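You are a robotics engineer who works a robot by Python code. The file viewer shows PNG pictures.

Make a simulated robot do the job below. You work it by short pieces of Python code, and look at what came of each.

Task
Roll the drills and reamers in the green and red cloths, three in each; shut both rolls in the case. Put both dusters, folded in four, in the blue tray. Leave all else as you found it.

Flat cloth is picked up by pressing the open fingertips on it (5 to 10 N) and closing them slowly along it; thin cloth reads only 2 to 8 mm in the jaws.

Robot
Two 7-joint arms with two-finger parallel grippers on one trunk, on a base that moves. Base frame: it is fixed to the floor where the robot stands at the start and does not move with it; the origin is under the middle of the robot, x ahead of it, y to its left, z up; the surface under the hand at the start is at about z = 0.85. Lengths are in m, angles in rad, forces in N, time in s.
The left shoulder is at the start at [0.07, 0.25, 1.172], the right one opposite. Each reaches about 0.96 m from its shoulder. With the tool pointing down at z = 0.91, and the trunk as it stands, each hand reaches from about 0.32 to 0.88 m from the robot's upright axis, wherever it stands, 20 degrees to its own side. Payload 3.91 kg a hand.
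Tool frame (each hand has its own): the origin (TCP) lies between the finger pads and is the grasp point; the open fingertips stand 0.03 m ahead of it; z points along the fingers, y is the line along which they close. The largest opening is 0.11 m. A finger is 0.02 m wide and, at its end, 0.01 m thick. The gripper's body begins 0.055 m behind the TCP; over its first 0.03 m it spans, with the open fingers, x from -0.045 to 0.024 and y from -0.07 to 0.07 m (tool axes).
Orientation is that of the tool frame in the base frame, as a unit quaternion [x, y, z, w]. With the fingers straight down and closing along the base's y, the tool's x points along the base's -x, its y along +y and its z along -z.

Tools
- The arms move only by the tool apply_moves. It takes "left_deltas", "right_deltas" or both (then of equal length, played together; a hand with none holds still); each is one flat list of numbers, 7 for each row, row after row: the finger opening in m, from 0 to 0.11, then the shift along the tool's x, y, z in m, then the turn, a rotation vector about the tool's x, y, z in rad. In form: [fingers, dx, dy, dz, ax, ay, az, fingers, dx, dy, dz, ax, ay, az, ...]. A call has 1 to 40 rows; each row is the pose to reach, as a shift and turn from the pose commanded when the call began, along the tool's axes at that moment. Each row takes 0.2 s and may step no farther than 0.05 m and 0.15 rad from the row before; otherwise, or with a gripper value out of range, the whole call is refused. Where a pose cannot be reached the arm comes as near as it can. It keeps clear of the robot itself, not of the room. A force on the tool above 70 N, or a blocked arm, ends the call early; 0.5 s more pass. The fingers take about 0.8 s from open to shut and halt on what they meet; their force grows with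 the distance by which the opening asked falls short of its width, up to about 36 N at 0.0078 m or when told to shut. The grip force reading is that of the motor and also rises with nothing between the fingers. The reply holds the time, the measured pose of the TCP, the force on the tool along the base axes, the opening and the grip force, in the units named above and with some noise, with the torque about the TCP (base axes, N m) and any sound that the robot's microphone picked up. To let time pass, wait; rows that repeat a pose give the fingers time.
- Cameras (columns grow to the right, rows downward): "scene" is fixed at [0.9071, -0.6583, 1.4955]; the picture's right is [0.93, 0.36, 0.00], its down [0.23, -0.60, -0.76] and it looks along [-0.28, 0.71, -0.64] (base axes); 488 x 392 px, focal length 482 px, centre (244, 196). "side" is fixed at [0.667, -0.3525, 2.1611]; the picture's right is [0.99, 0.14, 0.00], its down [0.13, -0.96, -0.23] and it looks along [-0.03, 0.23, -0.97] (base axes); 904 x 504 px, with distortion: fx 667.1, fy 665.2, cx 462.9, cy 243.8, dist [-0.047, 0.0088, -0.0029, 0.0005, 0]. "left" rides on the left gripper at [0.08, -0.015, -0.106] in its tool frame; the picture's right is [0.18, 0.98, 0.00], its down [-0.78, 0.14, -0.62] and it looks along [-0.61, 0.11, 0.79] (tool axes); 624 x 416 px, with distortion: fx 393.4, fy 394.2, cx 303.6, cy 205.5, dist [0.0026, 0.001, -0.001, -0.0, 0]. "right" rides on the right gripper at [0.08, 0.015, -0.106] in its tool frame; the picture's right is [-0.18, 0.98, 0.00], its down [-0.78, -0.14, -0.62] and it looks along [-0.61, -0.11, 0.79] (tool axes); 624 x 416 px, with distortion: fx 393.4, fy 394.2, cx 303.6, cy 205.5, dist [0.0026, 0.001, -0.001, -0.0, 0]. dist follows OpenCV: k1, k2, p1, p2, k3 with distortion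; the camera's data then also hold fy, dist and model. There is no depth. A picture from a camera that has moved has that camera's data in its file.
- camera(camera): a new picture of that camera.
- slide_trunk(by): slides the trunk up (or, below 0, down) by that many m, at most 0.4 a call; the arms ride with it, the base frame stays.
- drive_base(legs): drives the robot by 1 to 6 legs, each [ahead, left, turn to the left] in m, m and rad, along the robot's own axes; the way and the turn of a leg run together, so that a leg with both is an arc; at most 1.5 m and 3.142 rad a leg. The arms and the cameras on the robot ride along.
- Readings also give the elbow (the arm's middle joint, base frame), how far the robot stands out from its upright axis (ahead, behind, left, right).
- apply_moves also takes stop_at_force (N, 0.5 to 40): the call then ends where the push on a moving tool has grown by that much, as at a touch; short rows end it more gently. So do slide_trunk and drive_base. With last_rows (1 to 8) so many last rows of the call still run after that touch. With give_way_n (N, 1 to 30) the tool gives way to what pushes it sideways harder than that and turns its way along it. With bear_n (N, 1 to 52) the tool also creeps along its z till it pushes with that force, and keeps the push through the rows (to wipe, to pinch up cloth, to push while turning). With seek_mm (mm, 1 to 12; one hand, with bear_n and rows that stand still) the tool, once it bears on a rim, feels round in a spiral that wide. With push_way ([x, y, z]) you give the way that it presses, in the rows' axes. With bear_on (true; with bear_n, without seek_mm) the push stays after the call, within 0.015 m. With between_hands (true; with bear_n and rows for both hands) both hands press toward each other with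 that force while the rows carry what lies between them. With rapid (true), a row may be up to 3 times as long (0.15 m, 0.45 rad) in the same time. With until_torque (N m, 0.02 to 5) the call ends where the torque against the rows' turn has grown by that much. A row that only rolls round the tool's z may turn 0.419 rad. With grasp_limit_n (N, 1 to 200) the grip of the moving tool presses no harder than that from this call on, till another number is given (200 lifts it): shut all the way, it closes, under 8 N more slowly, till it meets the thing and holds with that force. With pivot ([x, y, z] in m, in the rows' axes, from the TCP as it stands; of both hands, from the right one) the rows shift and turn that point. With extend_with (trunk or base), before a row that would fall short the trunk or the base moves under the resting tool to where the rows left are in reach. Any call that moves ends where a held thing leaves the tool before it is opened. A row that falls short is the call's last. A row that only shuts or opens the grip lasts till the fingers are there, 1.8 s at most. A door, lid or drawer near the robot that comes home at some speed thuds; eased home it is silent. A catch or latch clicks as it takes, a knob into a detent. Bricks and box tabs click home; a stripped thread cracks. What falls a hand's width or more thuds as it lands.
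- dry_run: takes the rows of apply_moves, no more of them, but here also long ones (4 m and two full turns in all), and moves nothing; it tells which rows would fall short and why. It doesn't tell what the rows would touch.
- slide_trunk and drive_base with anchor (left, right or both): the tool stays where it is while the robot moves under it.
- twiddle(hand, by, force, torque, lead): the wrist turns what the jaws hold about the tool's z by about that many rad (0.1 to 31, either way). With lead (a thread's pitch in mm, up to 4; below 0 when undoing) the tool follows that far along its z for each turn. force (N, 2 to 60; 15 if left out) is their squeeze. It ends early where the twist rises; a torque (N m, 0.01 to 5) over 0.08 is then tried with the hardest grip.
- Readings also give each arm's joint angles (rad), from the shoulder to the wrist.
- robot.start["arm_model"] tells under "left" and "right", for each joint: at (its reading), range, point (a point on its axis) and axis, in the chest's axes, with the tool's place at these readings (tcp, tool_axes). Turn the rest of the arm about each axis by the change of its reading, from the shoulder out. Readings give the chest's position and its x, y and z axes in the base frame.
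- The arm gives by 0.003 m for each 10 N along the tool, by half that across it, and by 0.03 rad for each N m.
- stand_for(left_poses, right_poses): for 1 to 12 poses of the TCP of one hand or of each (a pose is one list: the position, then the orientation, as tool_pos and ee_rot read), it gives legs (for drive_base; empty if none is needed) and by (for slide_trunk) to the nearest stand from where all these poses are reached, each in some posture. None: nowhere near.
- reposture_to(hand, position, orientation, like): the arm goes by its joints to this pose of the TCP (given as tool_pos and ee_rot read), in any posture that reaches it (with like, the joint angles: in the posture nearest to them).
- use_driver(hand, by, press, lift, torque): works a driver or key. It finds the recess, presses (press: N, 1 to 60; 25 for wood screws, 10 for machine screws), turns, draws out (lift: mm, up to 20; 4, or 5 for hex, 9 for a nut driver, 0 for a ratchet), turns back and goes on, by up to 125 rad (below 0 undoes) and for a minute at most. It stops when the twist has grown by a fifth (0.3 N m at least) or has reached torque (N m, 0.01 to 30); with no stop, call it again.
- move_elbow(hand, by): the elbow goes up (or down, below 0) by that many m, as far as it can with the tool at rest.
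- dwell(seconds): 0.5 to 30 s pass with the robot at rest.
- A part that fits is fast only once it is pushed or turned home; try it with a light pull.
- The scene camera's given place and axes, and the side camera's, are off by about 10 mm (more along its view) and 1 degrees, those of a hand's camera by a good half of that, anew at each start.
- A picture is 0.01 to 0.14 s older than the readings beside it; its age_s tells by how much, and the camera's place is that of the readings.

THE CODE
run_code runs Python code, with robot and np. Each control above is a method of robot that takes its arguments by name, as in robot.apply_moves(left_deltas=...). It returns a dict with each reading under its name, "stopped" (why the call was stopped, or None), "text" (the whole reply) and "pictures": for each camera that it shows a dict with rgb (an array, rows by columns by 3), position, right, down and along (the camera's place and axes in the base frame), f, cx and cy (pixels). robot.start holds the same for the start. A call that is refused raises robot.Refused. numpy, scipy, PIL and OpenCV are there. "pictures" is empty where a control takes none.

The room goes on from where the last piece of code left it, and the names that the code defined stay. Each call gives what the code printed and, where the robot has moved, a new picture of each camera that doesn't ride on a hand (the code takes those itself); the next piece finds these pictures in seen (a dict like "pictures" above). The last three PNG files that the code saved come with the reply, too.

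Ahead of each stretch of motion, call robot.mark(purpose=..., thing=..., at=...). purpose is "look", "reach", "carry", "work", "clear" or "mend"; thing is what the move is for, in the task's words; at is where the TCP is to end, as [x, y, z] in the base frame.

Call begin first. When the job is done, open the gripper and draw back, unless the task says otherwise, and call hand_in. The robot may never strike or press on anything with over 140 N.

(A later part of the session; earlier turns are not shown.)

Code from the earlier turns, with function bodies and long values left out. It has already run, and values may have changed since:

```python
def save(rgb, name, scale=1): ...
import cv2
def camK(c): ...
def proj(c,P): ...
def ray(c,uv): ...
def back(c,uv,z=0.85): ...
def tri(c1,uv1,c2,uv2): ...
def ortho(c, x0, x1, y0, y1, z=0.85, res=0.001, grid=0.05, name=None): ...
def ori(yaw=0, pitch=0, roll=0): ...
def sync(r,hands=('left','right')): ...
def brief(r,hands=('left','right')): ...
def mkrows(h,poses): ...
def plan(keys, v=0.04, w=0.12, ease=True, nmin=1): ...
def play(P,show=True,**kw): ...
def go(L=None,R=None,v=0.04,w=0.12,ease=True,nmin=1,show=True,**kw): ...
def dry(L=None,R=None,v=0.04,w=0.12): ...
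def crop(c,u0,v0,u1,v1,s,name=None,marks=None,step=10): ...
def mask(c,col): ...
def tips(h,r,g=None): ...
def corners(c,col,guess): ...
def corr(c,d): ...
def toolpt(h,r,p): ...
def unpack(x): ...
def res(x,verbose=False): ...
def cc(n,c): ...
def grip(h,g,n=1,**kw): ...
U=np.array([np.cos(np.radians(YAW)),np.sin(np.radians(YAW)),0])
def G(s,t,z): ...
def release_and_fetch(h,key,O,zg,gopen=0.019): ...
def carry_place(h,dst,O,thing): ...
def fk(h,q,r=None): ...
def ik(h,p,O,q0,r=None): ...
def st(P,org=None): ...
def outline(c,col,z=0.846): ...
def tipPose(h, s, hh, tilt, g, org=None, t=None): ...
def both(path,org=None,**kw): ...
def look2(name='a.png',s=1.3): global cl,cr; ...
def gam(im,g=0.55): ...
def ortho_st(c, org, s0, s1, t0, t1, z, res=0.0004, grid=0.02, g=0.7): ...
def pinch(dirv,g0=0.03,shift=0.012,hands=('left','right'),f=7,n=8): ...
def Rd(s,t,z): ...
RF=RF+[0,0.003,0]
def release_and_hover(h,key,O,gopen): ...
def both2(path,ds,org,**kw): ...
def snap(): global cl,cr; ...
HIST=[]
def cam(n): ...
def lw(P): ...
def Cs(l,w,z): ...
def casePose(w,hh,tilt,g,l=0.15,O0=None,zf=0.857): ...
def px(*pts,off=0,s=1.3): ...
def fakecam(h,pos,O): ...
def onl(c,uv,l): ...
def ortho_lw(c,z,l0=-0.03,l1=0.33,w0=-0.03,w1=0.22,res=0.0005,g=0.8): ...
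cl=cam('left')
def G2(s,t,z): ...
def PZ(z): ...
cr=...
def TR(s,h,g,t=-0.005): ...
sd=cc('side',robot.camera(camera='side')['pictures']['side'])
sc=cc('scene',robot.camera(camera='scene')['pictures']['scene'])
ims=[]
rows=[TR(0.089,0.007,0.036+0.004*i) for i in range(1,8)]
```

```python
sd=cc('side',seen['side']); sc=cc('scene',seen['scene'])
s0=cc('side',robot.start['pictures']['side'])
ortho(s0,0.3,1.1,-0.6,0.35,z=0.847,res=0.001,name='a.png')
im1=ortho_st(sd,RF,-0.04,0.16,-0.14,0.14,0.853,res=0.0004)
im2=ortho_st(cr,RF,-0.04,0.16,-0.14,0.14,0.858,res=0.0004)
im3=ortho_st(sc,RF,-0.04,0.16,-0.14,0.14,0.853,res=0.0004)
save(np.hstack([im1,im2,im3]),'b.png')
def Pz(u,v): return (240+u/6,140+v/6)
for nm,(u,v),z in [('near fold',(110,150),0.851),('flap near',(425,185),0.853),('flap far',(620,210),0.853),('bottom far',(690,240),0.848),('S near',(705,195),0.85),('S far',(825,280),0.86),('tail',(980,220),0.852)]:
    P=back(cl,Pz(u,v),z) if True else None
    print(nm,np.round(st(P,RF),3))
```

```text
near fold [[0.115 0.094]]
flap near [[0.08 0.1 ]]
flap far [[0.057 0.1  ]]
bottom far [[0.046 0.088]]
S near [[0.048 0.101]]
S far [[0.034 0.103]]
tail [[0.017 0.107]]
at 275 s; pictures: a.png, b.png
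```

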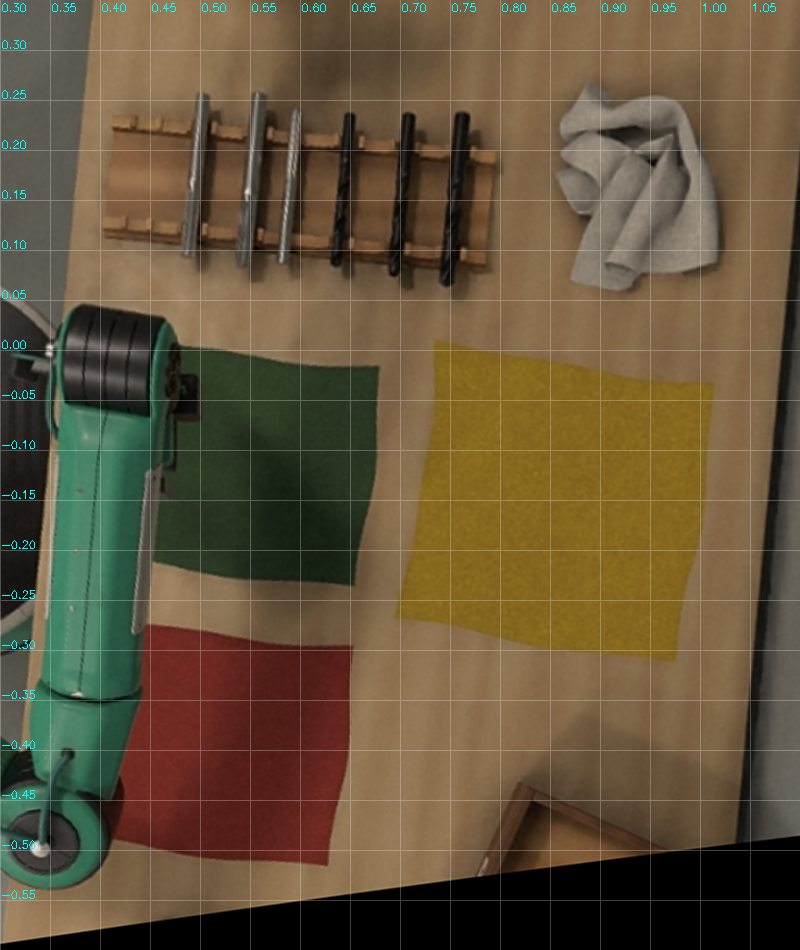

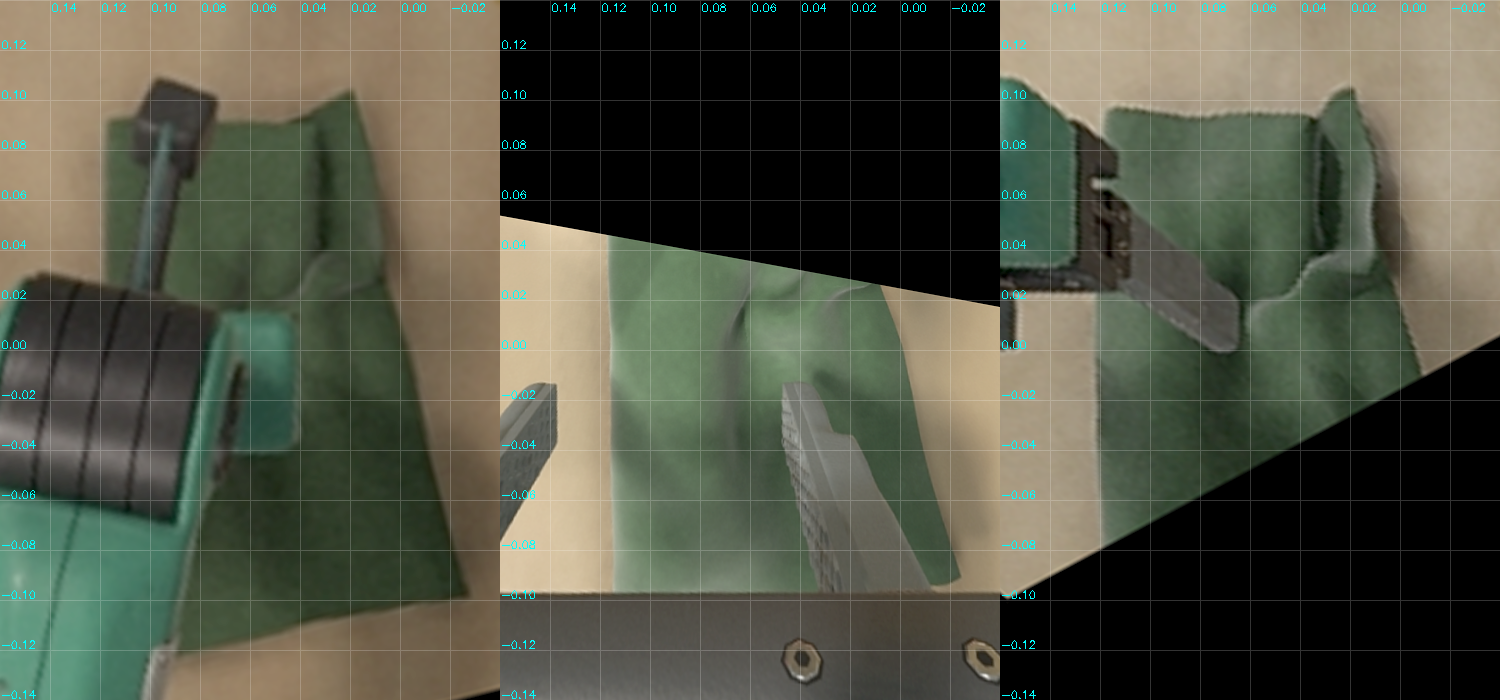

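```python
print([(n[0],round(t,1)) for n,t,c in HIST])
```

```text
[('l', 166.8), ('r', 166.8), ('l', 169.2), ('r', 169.2), ('l', 173.9), ('r', 173.9), ('l', 176.9), ('r', 176.9), ('r', 178.6), ('r', 182.3), ('r', 184.7), ('l', 184.7), ('l', 189.2), ('r', 189.2), ('l', 198.5), ('r', 198.5), ('l', 200.8), ('r', 200.8), ('l', 202.8), ('r', 202.8), ('l', 204.5), ('r', 204.5), ('l', 206.9), ('r', 206.9), ('l', 212.8), ('r', 212.8), ('l', 216.8), ('r', 216.8), ('l', 220.2), ('r', 220.2), ('l', 221.3), ('r', 221.3), ('l', 223.9), ('r', 223.9), ('l', 232.6), ('r', 232.6), ('l', 233.8), ('r', 233.8), ('l', 237.8), ('r', 237.8), ('l', 239.6), ('r', 239.6), ('l', 241.2), ('r', 241.2), ('l', 242.5), ('r', 242.5), ('l', 244.0), ('r', 244.0), ('l', 245.4), ('r', 245.4), ('l', 246.8), ('r', 246.8), ('l', 248.4), ('r', 248.4), ('r', 254.7), ('r', 255.8), ('r', 257.5), ('r', 261.2), ('r', 262.6), ('l', 269.6), ('r', 269.6), ('l', 269.6), ('r', 269.6), ('l', 272.1), ('r', 272.1), ('l', 274.0), ('r', 274.0), ('l', 275.2), ('r', 275.2)]
at 275 s; pictures: none, as the robot has not moved
```

```python
def sheet(items,name,cols=4,s=0.62):
    tl=[]
    for n,t,c in items:
        im=cv2.resize(gam(np.asarray(c['rgb']).astype(np.uint8),0.7),None,fx=s,fy=s,interpolation=cv2.INTER_AREA)
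        im=np.ascontiguousarray(im)
        p=np.array(c['position']); ss=st(p,RF)[0]
        cv2.putText(im,'%s %.1f s%.3f t%.3f z%.3f'%(n[0],t,ss[0],ss[1],p[2]),(3,im.shape[0]-6),0,0.5,(255,255,0),1); tl.append(im)
    while len(tl)%cols: tl.append(np.zeros_like(tl[0]))
    save(np.vstack([np.hstack(tl[i:i+cols]) for i in range(0,len(tl),cols)]),name)
sheet([h for h in HIST if 198<h[1]<234],'a.png')
sheet([h for h in HIST if 237<h[1]<263],'b.png')
sheet([h for h in HIST if h[1]<190],'c.png')
```

```text
at 275 s; pictures: a.png, b.png, c.png
```

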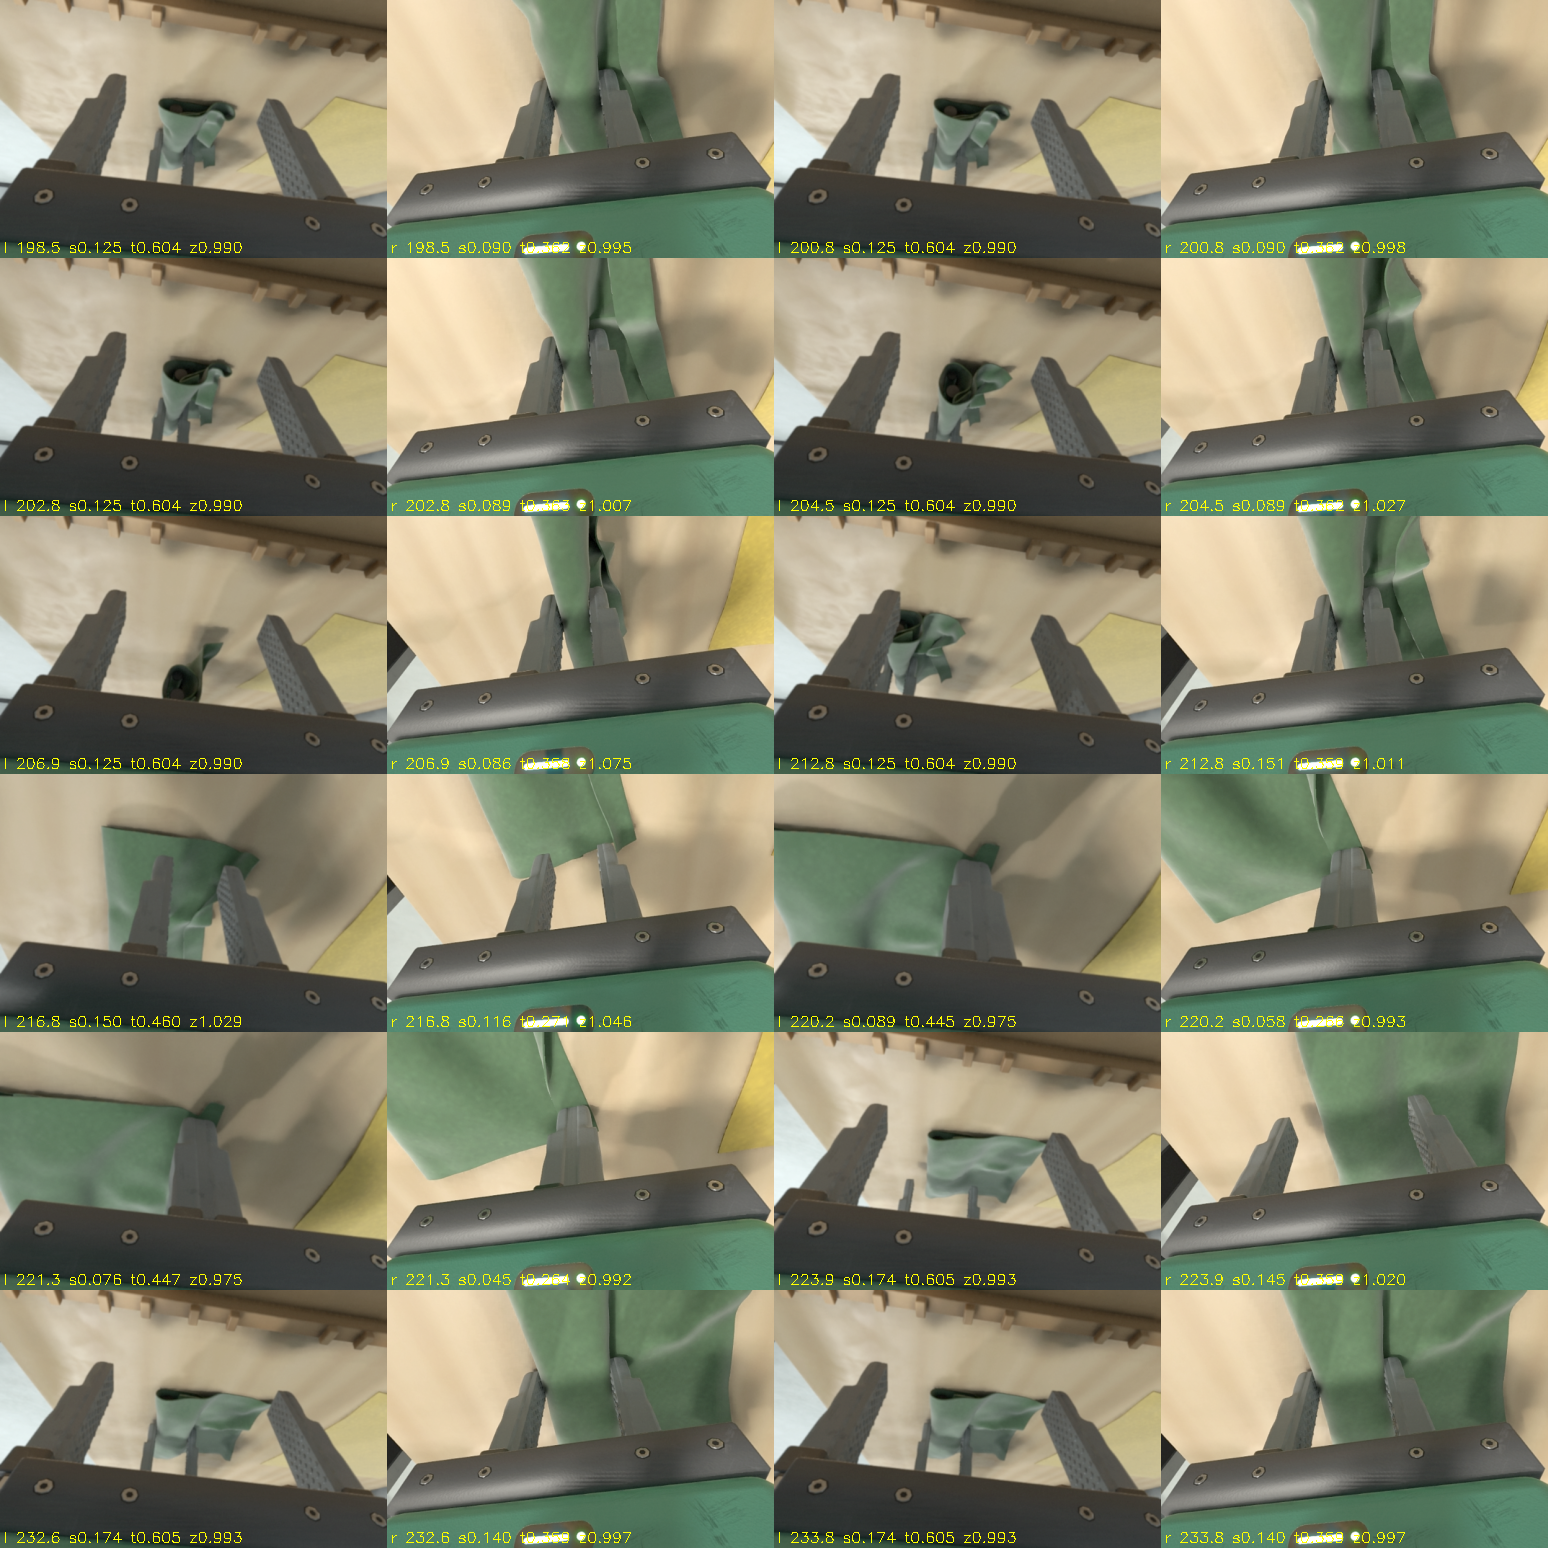

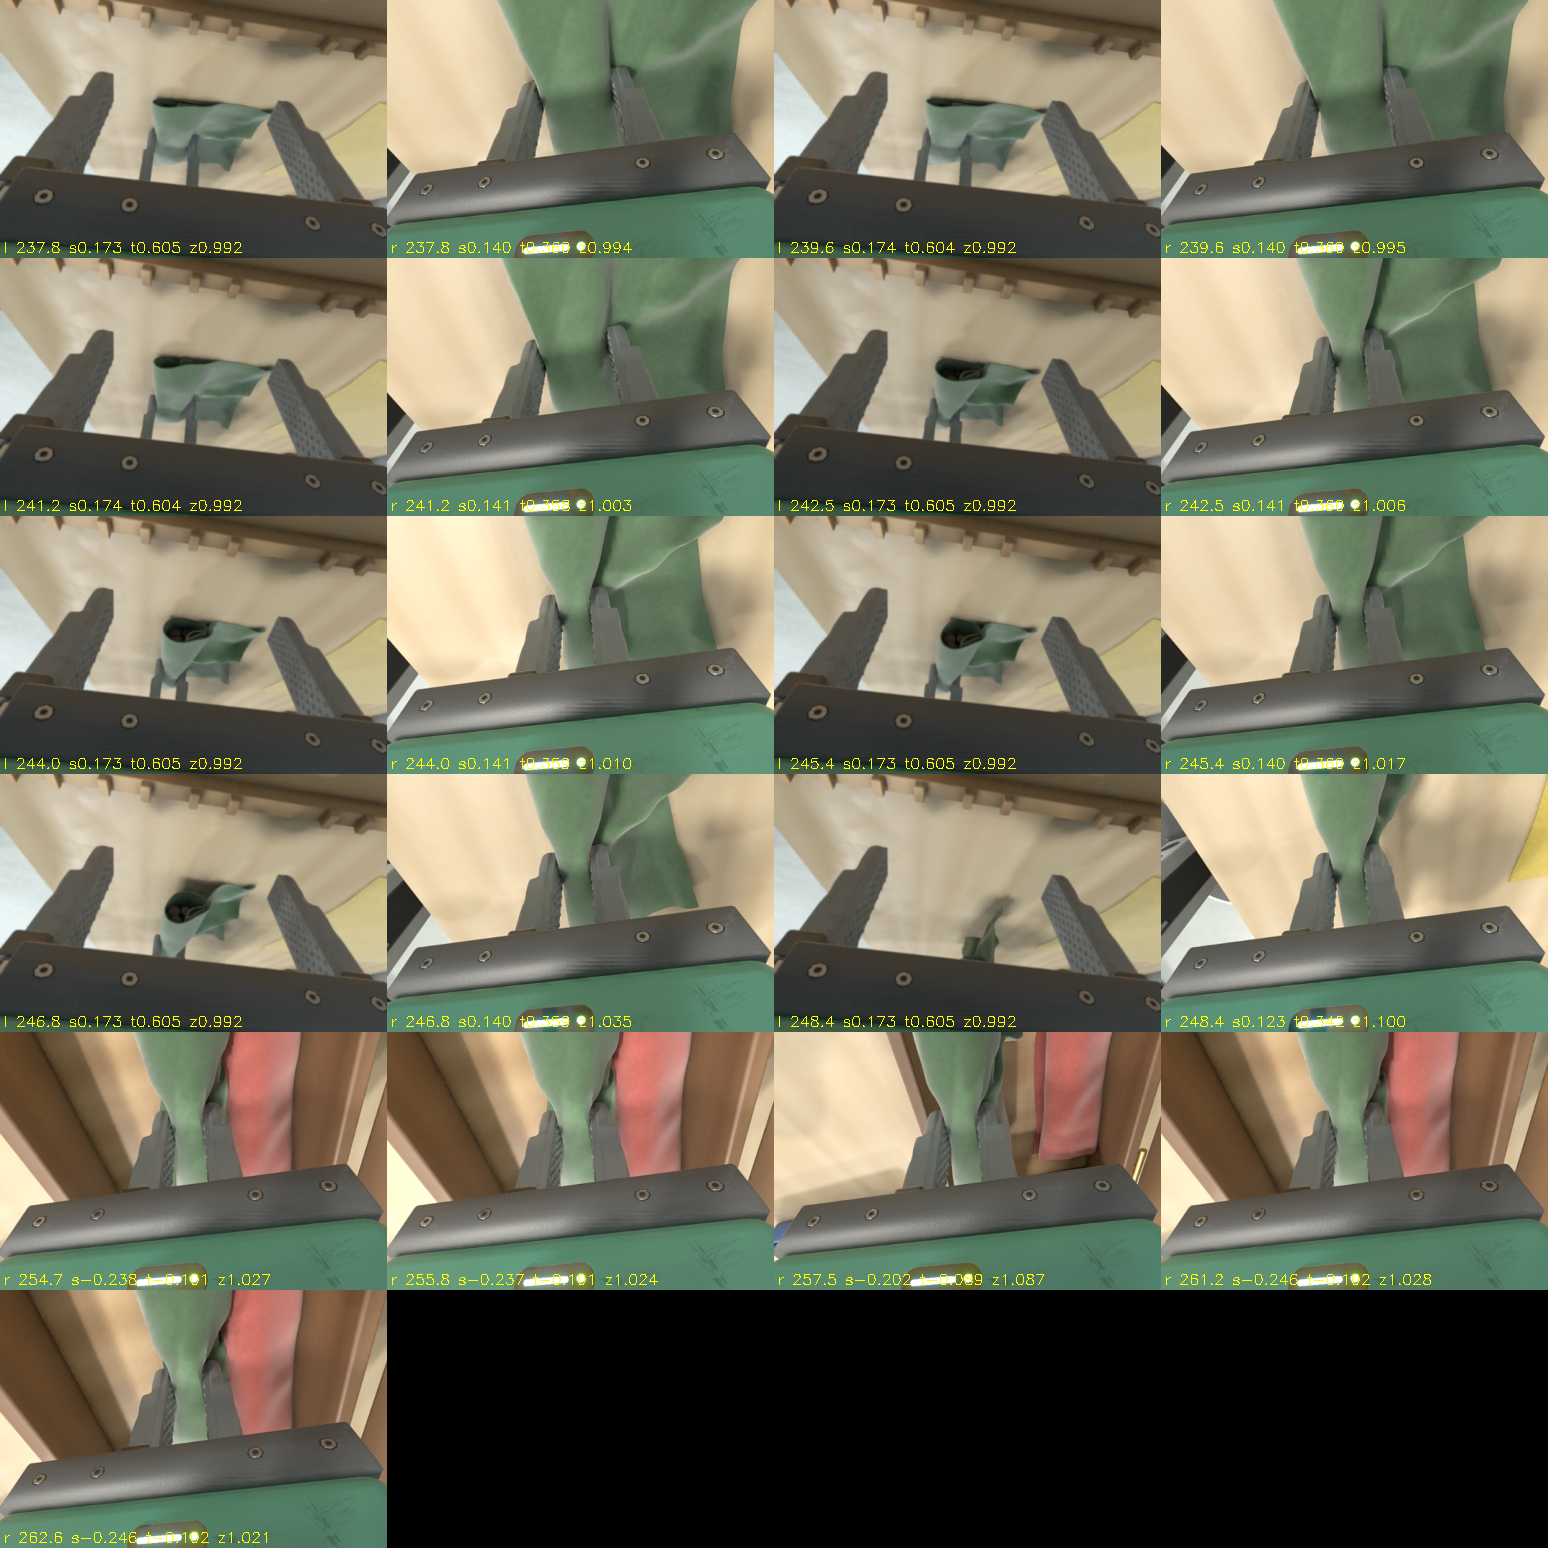

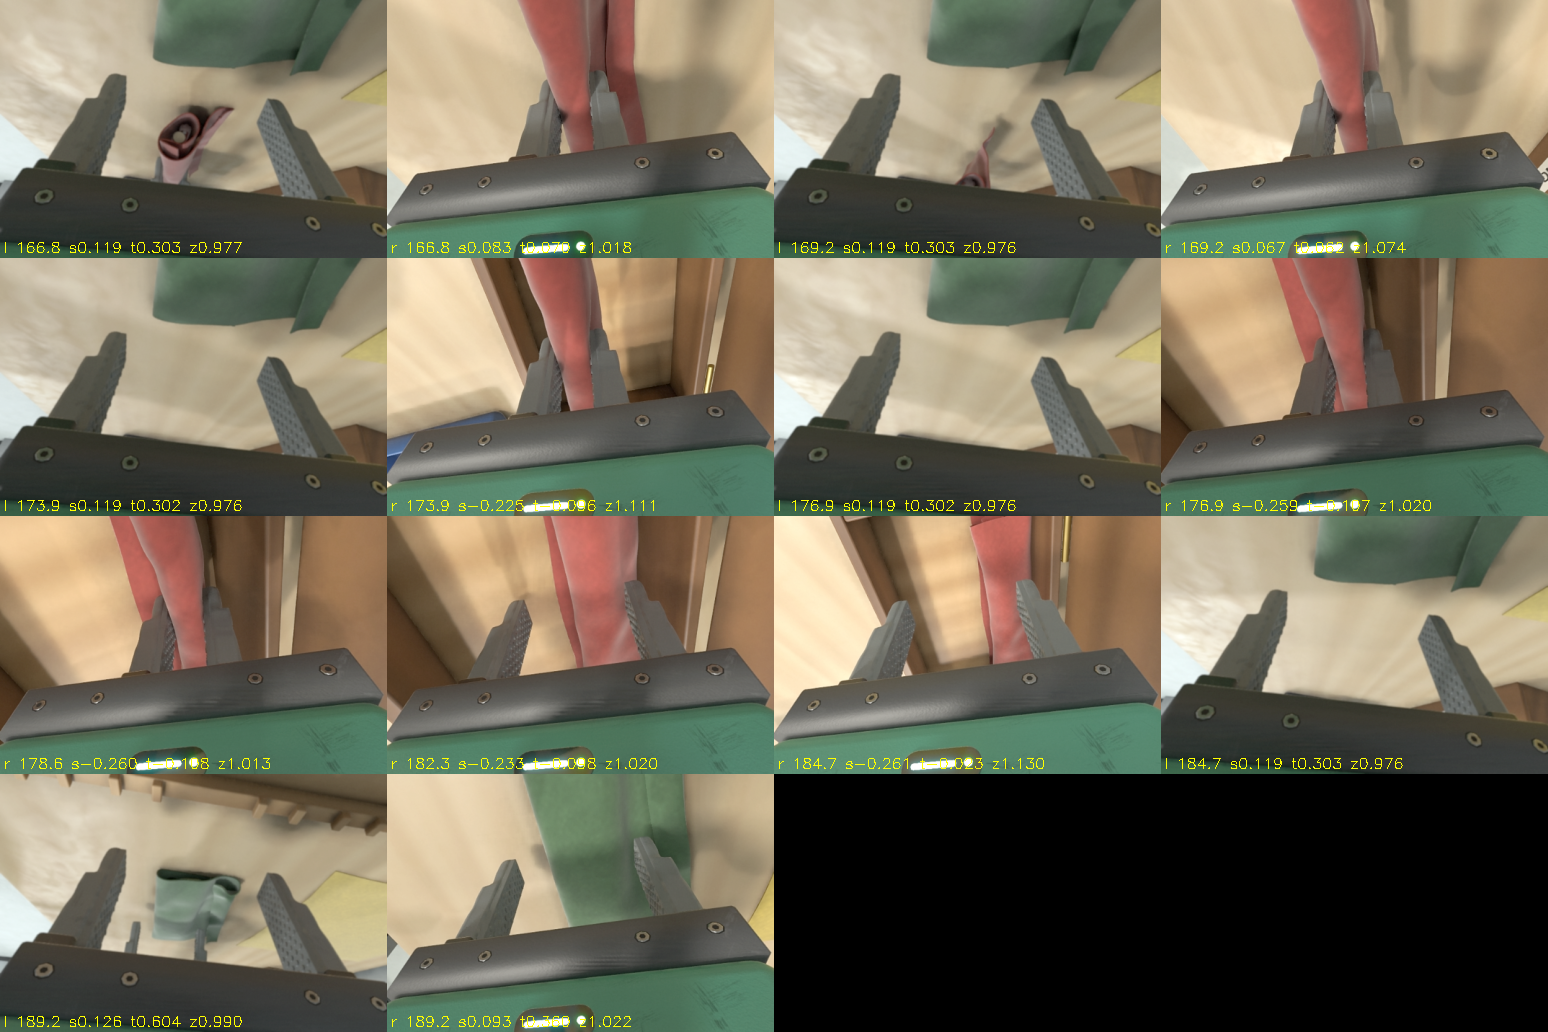

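```python
def TL(s,h,g,t=0.085,tilt=0): return tipPose('left',s,h,tilt,g,org=RF,t=t)
def TRr(s,h,g,t=-0.088,tilt=0): return tipPose('right',s,h,tilt,g,org=RF,t=t)
Lk=[TL(0.04,0.045,0.02,t=0.12),TL(0.024,0.018,0.0,t=0.087),TL(0.024,0.003,0.0,t=0.087)]
Rk=[TRr(0.04,0.045,0.05,t=-0.07),TRr(-0.003,0.028,0.032),TRr(-0.003,0.02,0.032)]
dry(L=Lk,R=Rk)
robot.mark(purpose='mend',thing='green cloth',at=list(Lk[-1][0]))
r=go(L=Lk,R=Rk,v=[0.035,0.025,0.01])
look2('a.png')
```

```text
7 rows: every row is in reach
t=278.0 stopped=None
 left pos=[0.6259, -0.312, 0.8785] F=[0.4, -0.4, 0.7] open=0.0000 gf=26.4 q=[1.3, 0.23, -1.44, 1.4, 1.3, -1.58, -0.54]
 right pos=[0.6341, -0.4909, 0.8994] F=[-0.1, -0.1, 0.3] open=0.0319 gf=0.1 q=[1.32, 0.64, -1.42, 1.59, -1.77, 1.57, -0.53]
 left joints allow a turn about the tool's z of: [2.443, -3.84] | right joints allow a turn about the tool's z of: [3.665, -2.443]
at 278 s; pictures: scene, side, a.png
```

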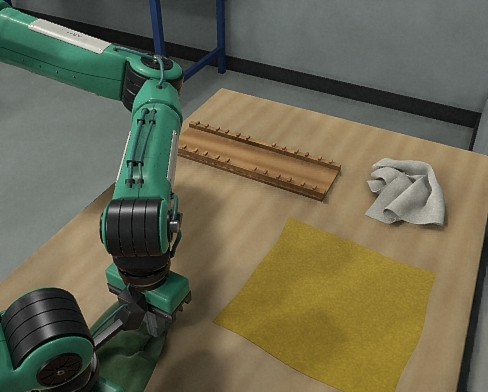

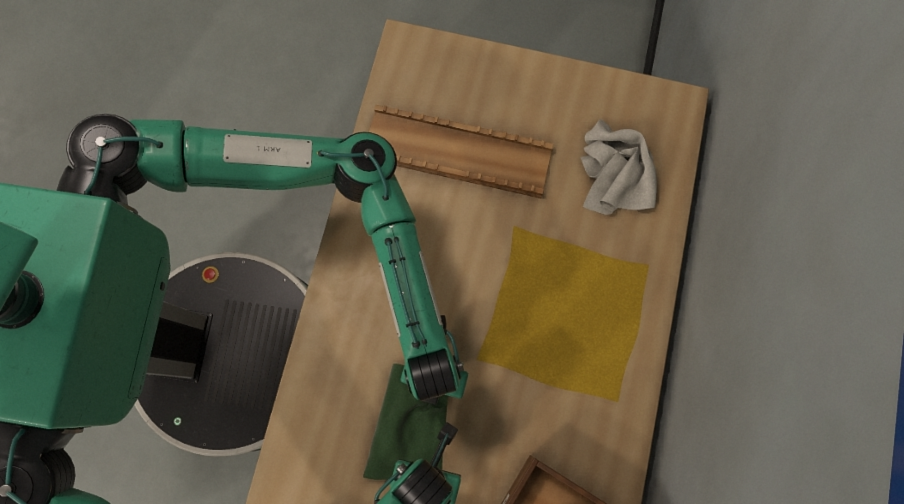

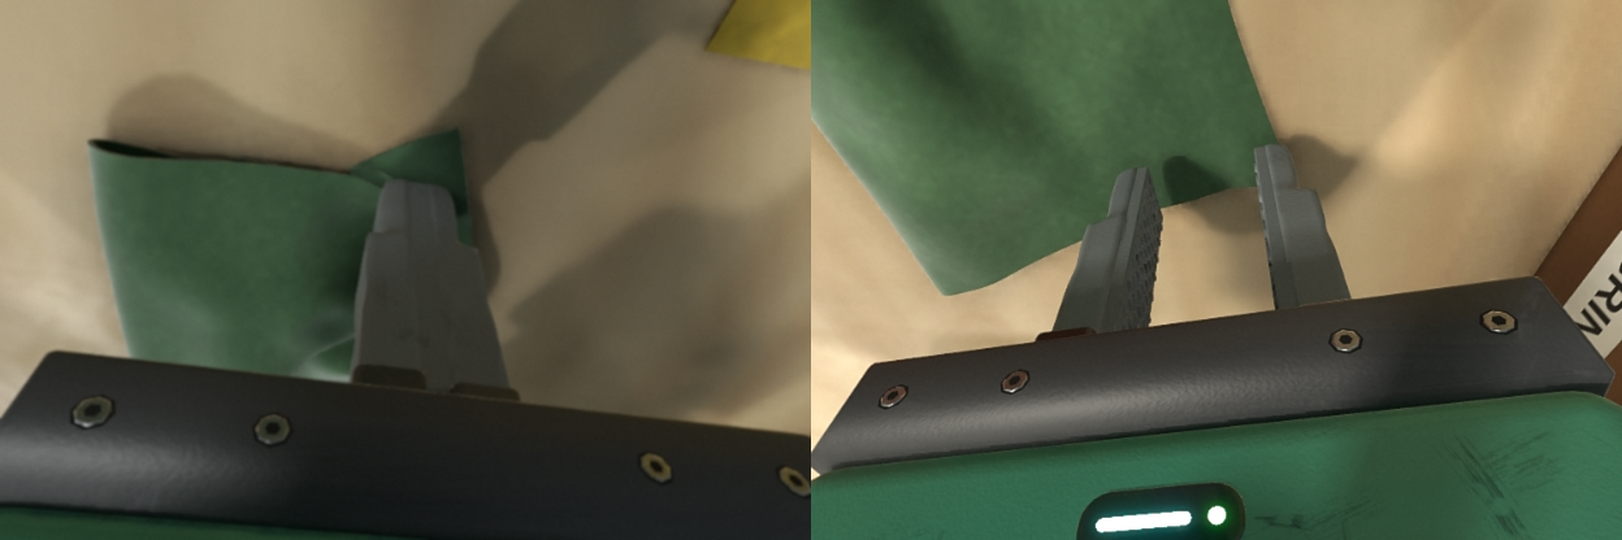

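```python
robot.mark(purpose='mend',thing='green cloth',at=list(TL(-0.016,0,0,t=0.09)[0]))
p0=TL(0.022,0.003,0,t=0.087)
rows=[p0,p0]+[TL(0.022-0.038*i/5,0.003,0,t=0.087+0.003*i/5) for i in range(1,6)]
r=play({'left':rows},bear_n=4)
look2('a.png')
im1=ortho_st(cl,RF,-0.06,0.14,0.0,0.14,0.848,res=0.0003)
im2=ortho_st(cr,RF,-0.06,0.14,-0.14,0.0,0.850,res=0.0003)
save(np.vstack([im1,im2]),'b.png')
```

```text
t=279.8 stopped=None
 left pos=[0.6652, -0.314, 0.8775] F=[-1.3, -0.5, 3.7] open=0.0000 gf=26.5 q=[1.32, 0.17, -1.43, 1.23, 1.3, -1.57, -0.65]
 left joints allow a turn about the tool's z of: [2.269, -4.014]
at 280 s; pictures: scene, side, a.png, b.png
```

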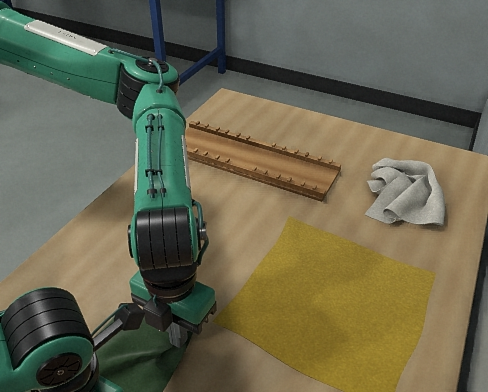

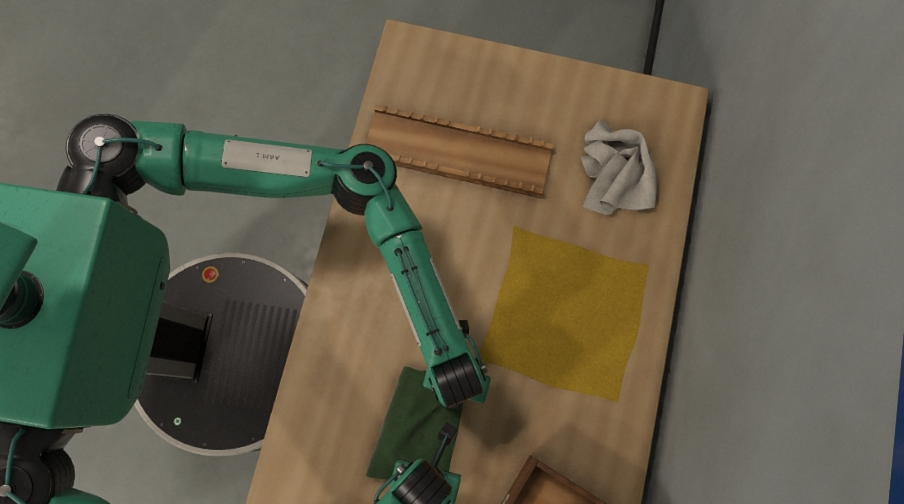

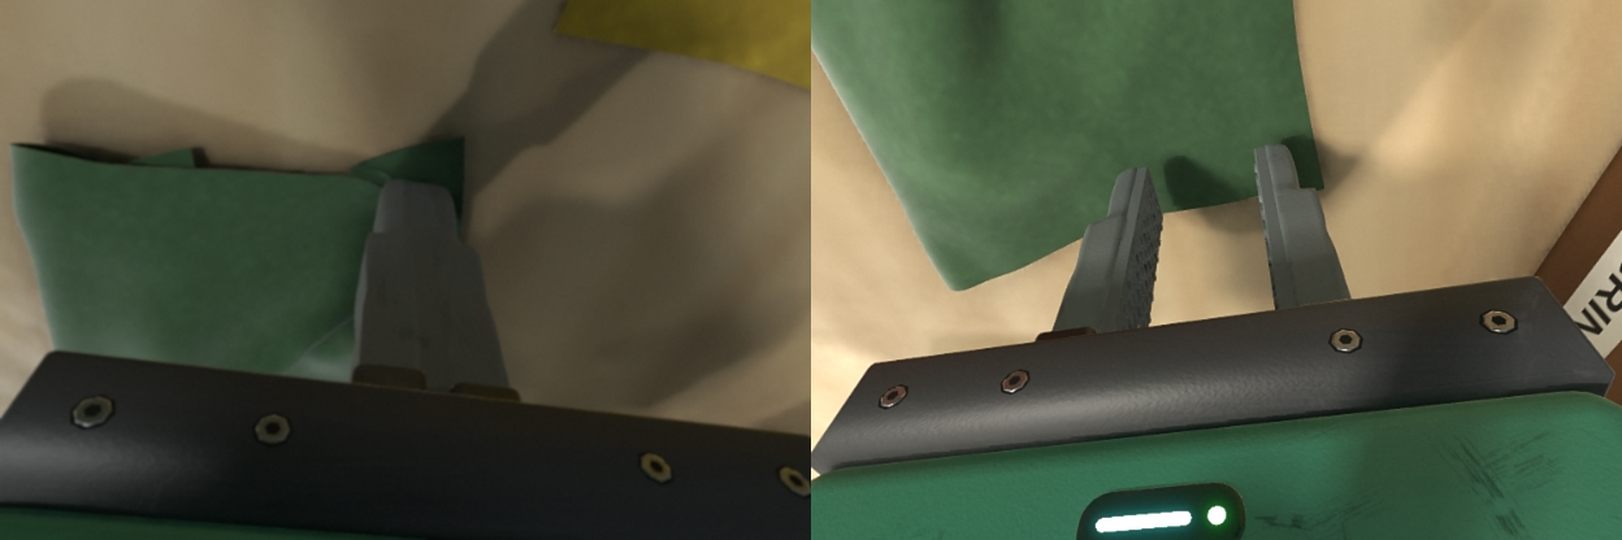

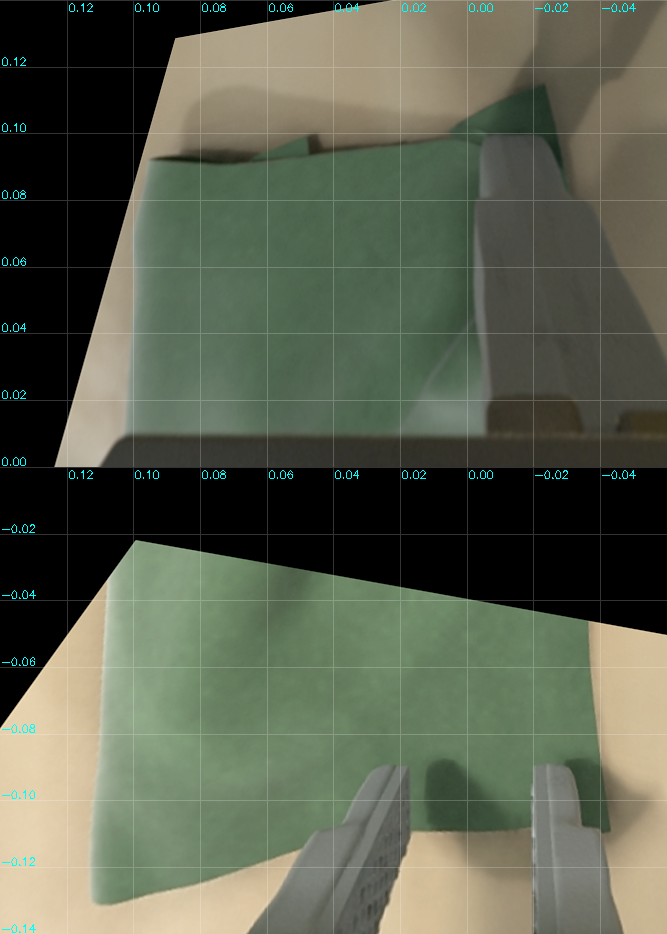

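```python
robot.mark(purpose='mend',thing='green cloth',at=list(TL(0.008,0,0,t=0.085)[0]))
r=go(L=[TL(-0.014,0.012,0.01,t=0.088),TL(-0.005,0.012,0.034,t=0.085),TL(-0.004,0.002,0.034,t=0.085)],R=[TRr(-0.010,0.017,0.032,t=-0.09),TRr(-0.018,0.011,0.032,t=-0.092),TRr(-0.018,0.001,0.032,t=-0.092)],v=0.008,show=False)
r=pinch(-U,g0=0.032,shift=0.012,f=7)
look2('a.png')
```

```text
t=284.6 stopped=None
 left pos=[0.644, -0.3169, 0.8761] F=[2.2, -0.7, 8.3] open=0.0068 gf=14.1 q=[1.3, 0.2, -1.43, 1.31, 1.28, -1.58, -0.59]
 right pos=[0.6371, -0.495, 0.8785] F=[1.5, 0.9, 6.0] open=0.0022 gf=36.4 q=[1.3, 0.64, -1.43, 1.56, -1.8, 1.54, -0.55]
 left joints allow a turn about the tool's z of: [2.443, -3.84] | right joints allow a turn about the tool's z of: [3.84, -2.443]
at 285 s; pictures: scene, side, a.png
```

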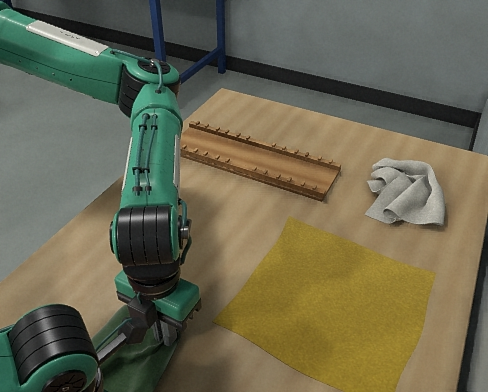

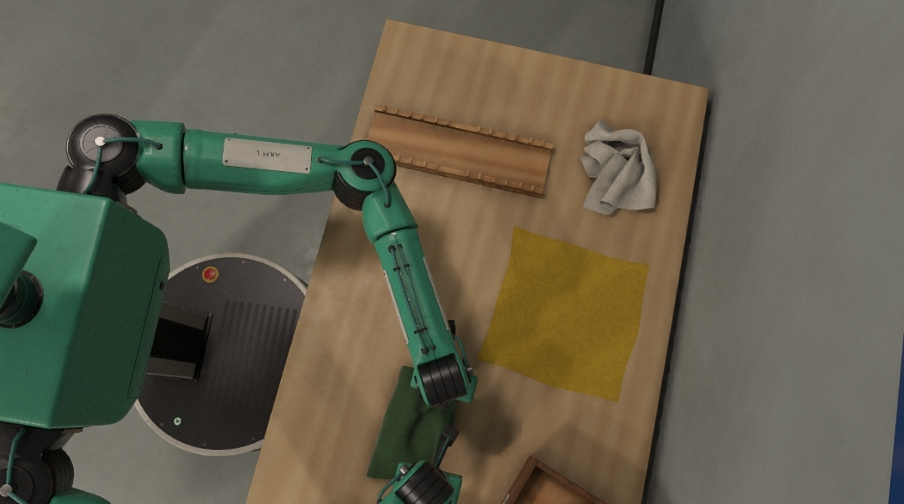

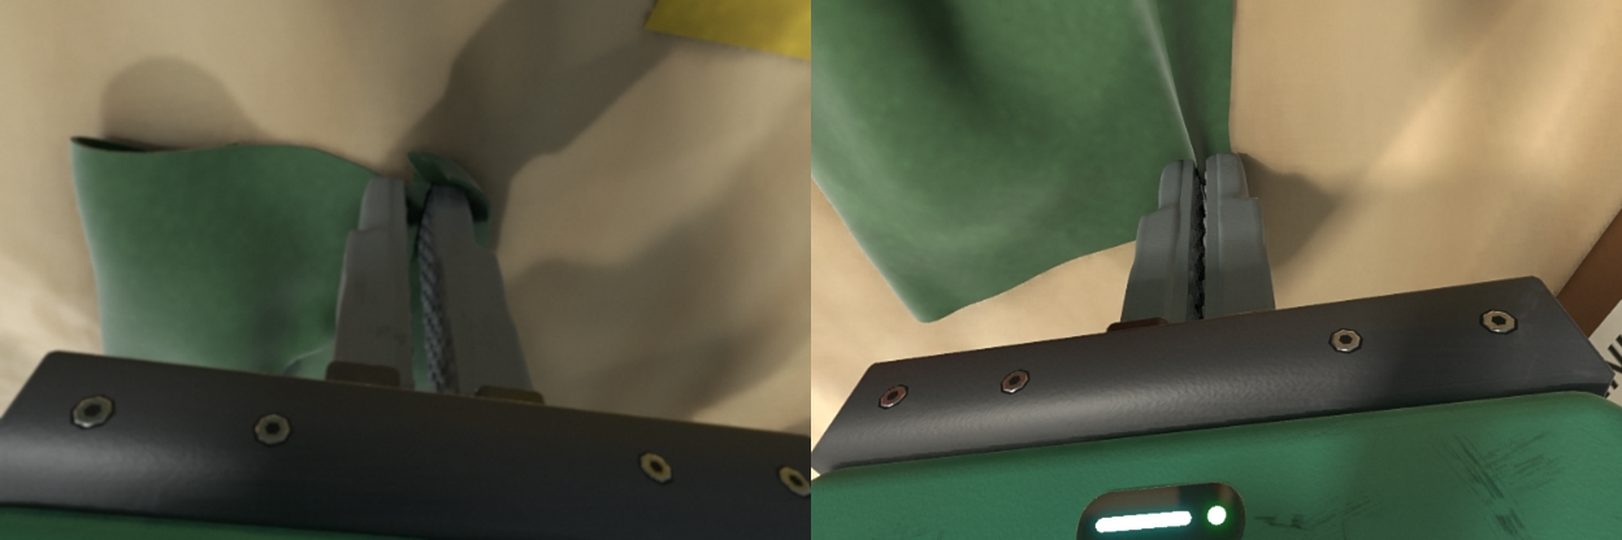

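```python
robot.mark(purpose='mend',thing='green cloth',at=list(TL(0.21,0.008,0,t=0.085)[0]))
r=go(L=[TL(0.012,0.02,0),TL(0.04,0.062,0),TL(0.085,0.085,0)],R=[TRr(-0.002,0.02,0,t=-0.092),TRr(0.035,0.068,0,t=-0.093),TRr(0.09,0.095,0,t=-0.094)],v=[0.012,0.025,0.03])
look2('a.png')
```

```text
t=287.1 stopped=None
 left pos=[0.5663, -0.3068, 0.9586] F=[0.2, -0.2, -0.1] open=0.0022 gf=36.2 q=[1.36, 0.29, -1.36, 1.64, 1.39, -1.73, -0.37]
 right pos=[0.5406, -0.4846, 0.9714] F=[0.1, 0.0, 0.2] open=0.0022 gf=36.4 q=[1.38, 0.75, -1.36, 1.93, -1.67, 1.7, -0.3]
 left joints allow a turn about the tool's z of: [2.618, -3.491] | right joints allow a turn about the tool's z of: [3.316, -2.618]
at 287 s; pictures: scene, side, a.png
```

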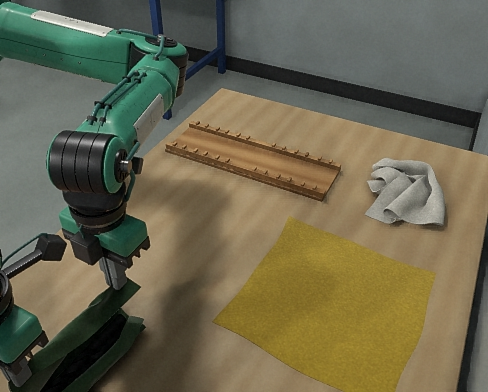

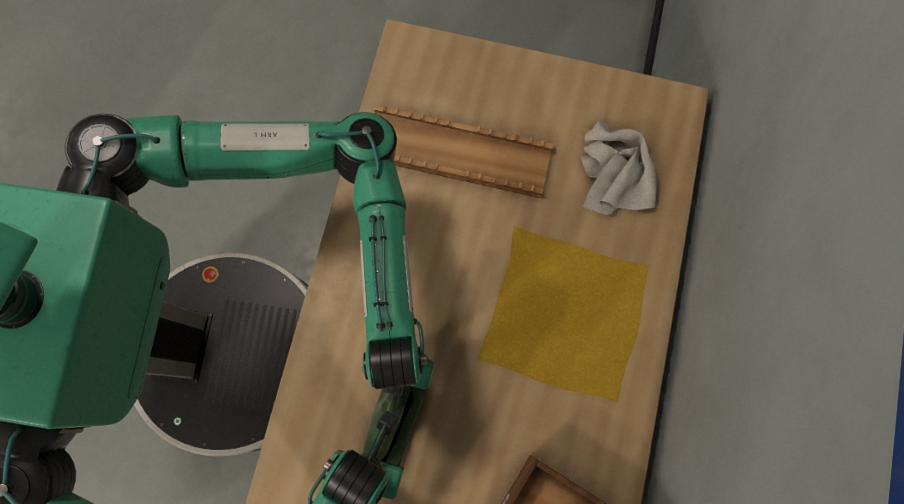

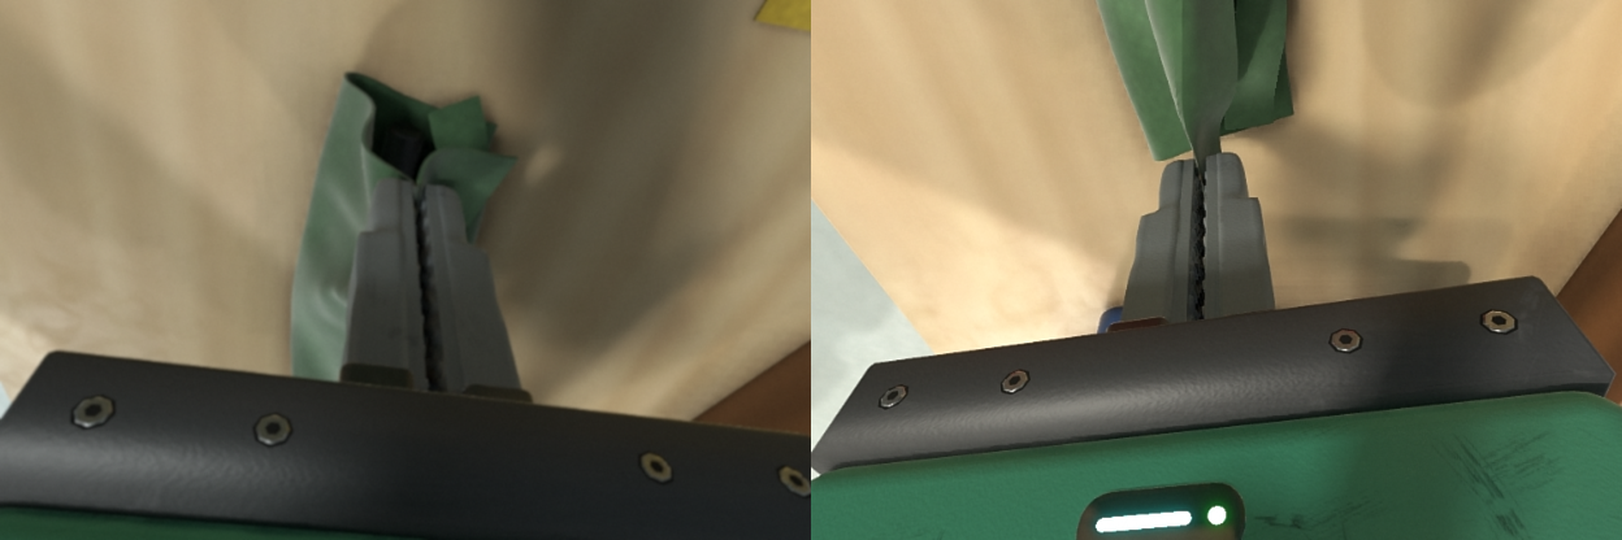

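```python
r=go(L=[TL(0.14,0.075,0),TL(0.19,0.035,0),TL(0.212,0.012,0)],R=[TRr(0.155,0.085,0,t=-0.094),TRr(0.212,0.038,0,t=-0.094),TRr(0.236,0.012,0,t=-0.094)],v=[0.03,0.025,0.012])
look2('a.png')
sd=cc('side',seen['side'])
im1=ortho_st(cl,RF,0.0,0.3,0.0,0.14,0.848,res=0.0003)
im2=ortho_st(cr,RF,0.0,0.3,-0.14,0.0,0.850,res=0.0003)
save(np.vstack([im1,im2]),'b.png')
```

```text
t=289.5 stopped=None
 left pos=[0.4396, -0.2924, 0.8873] F=[1.3, -0.4, 0.7] open=0.0022 gf=36.0 q=[1.21, 0.38, -1.45, 2.01, 1.26, -1.69, -0.1]
 right pos=[0.3948, -0.4667, 0.8889] F=[0.6, -0.1, 0.2] open=0.0022 gf=35.4 q=[1.21, 0.82, -1.48, 2.32, -1.87, 1.61, 0.02]
 left joints allow a turn about the tool's z of: [2.967, -3.142] | right joints allow a turn about the tool's z of: [3.142, -2.967]
at 290 s; pictures: scene, side, a.png, b.png
```

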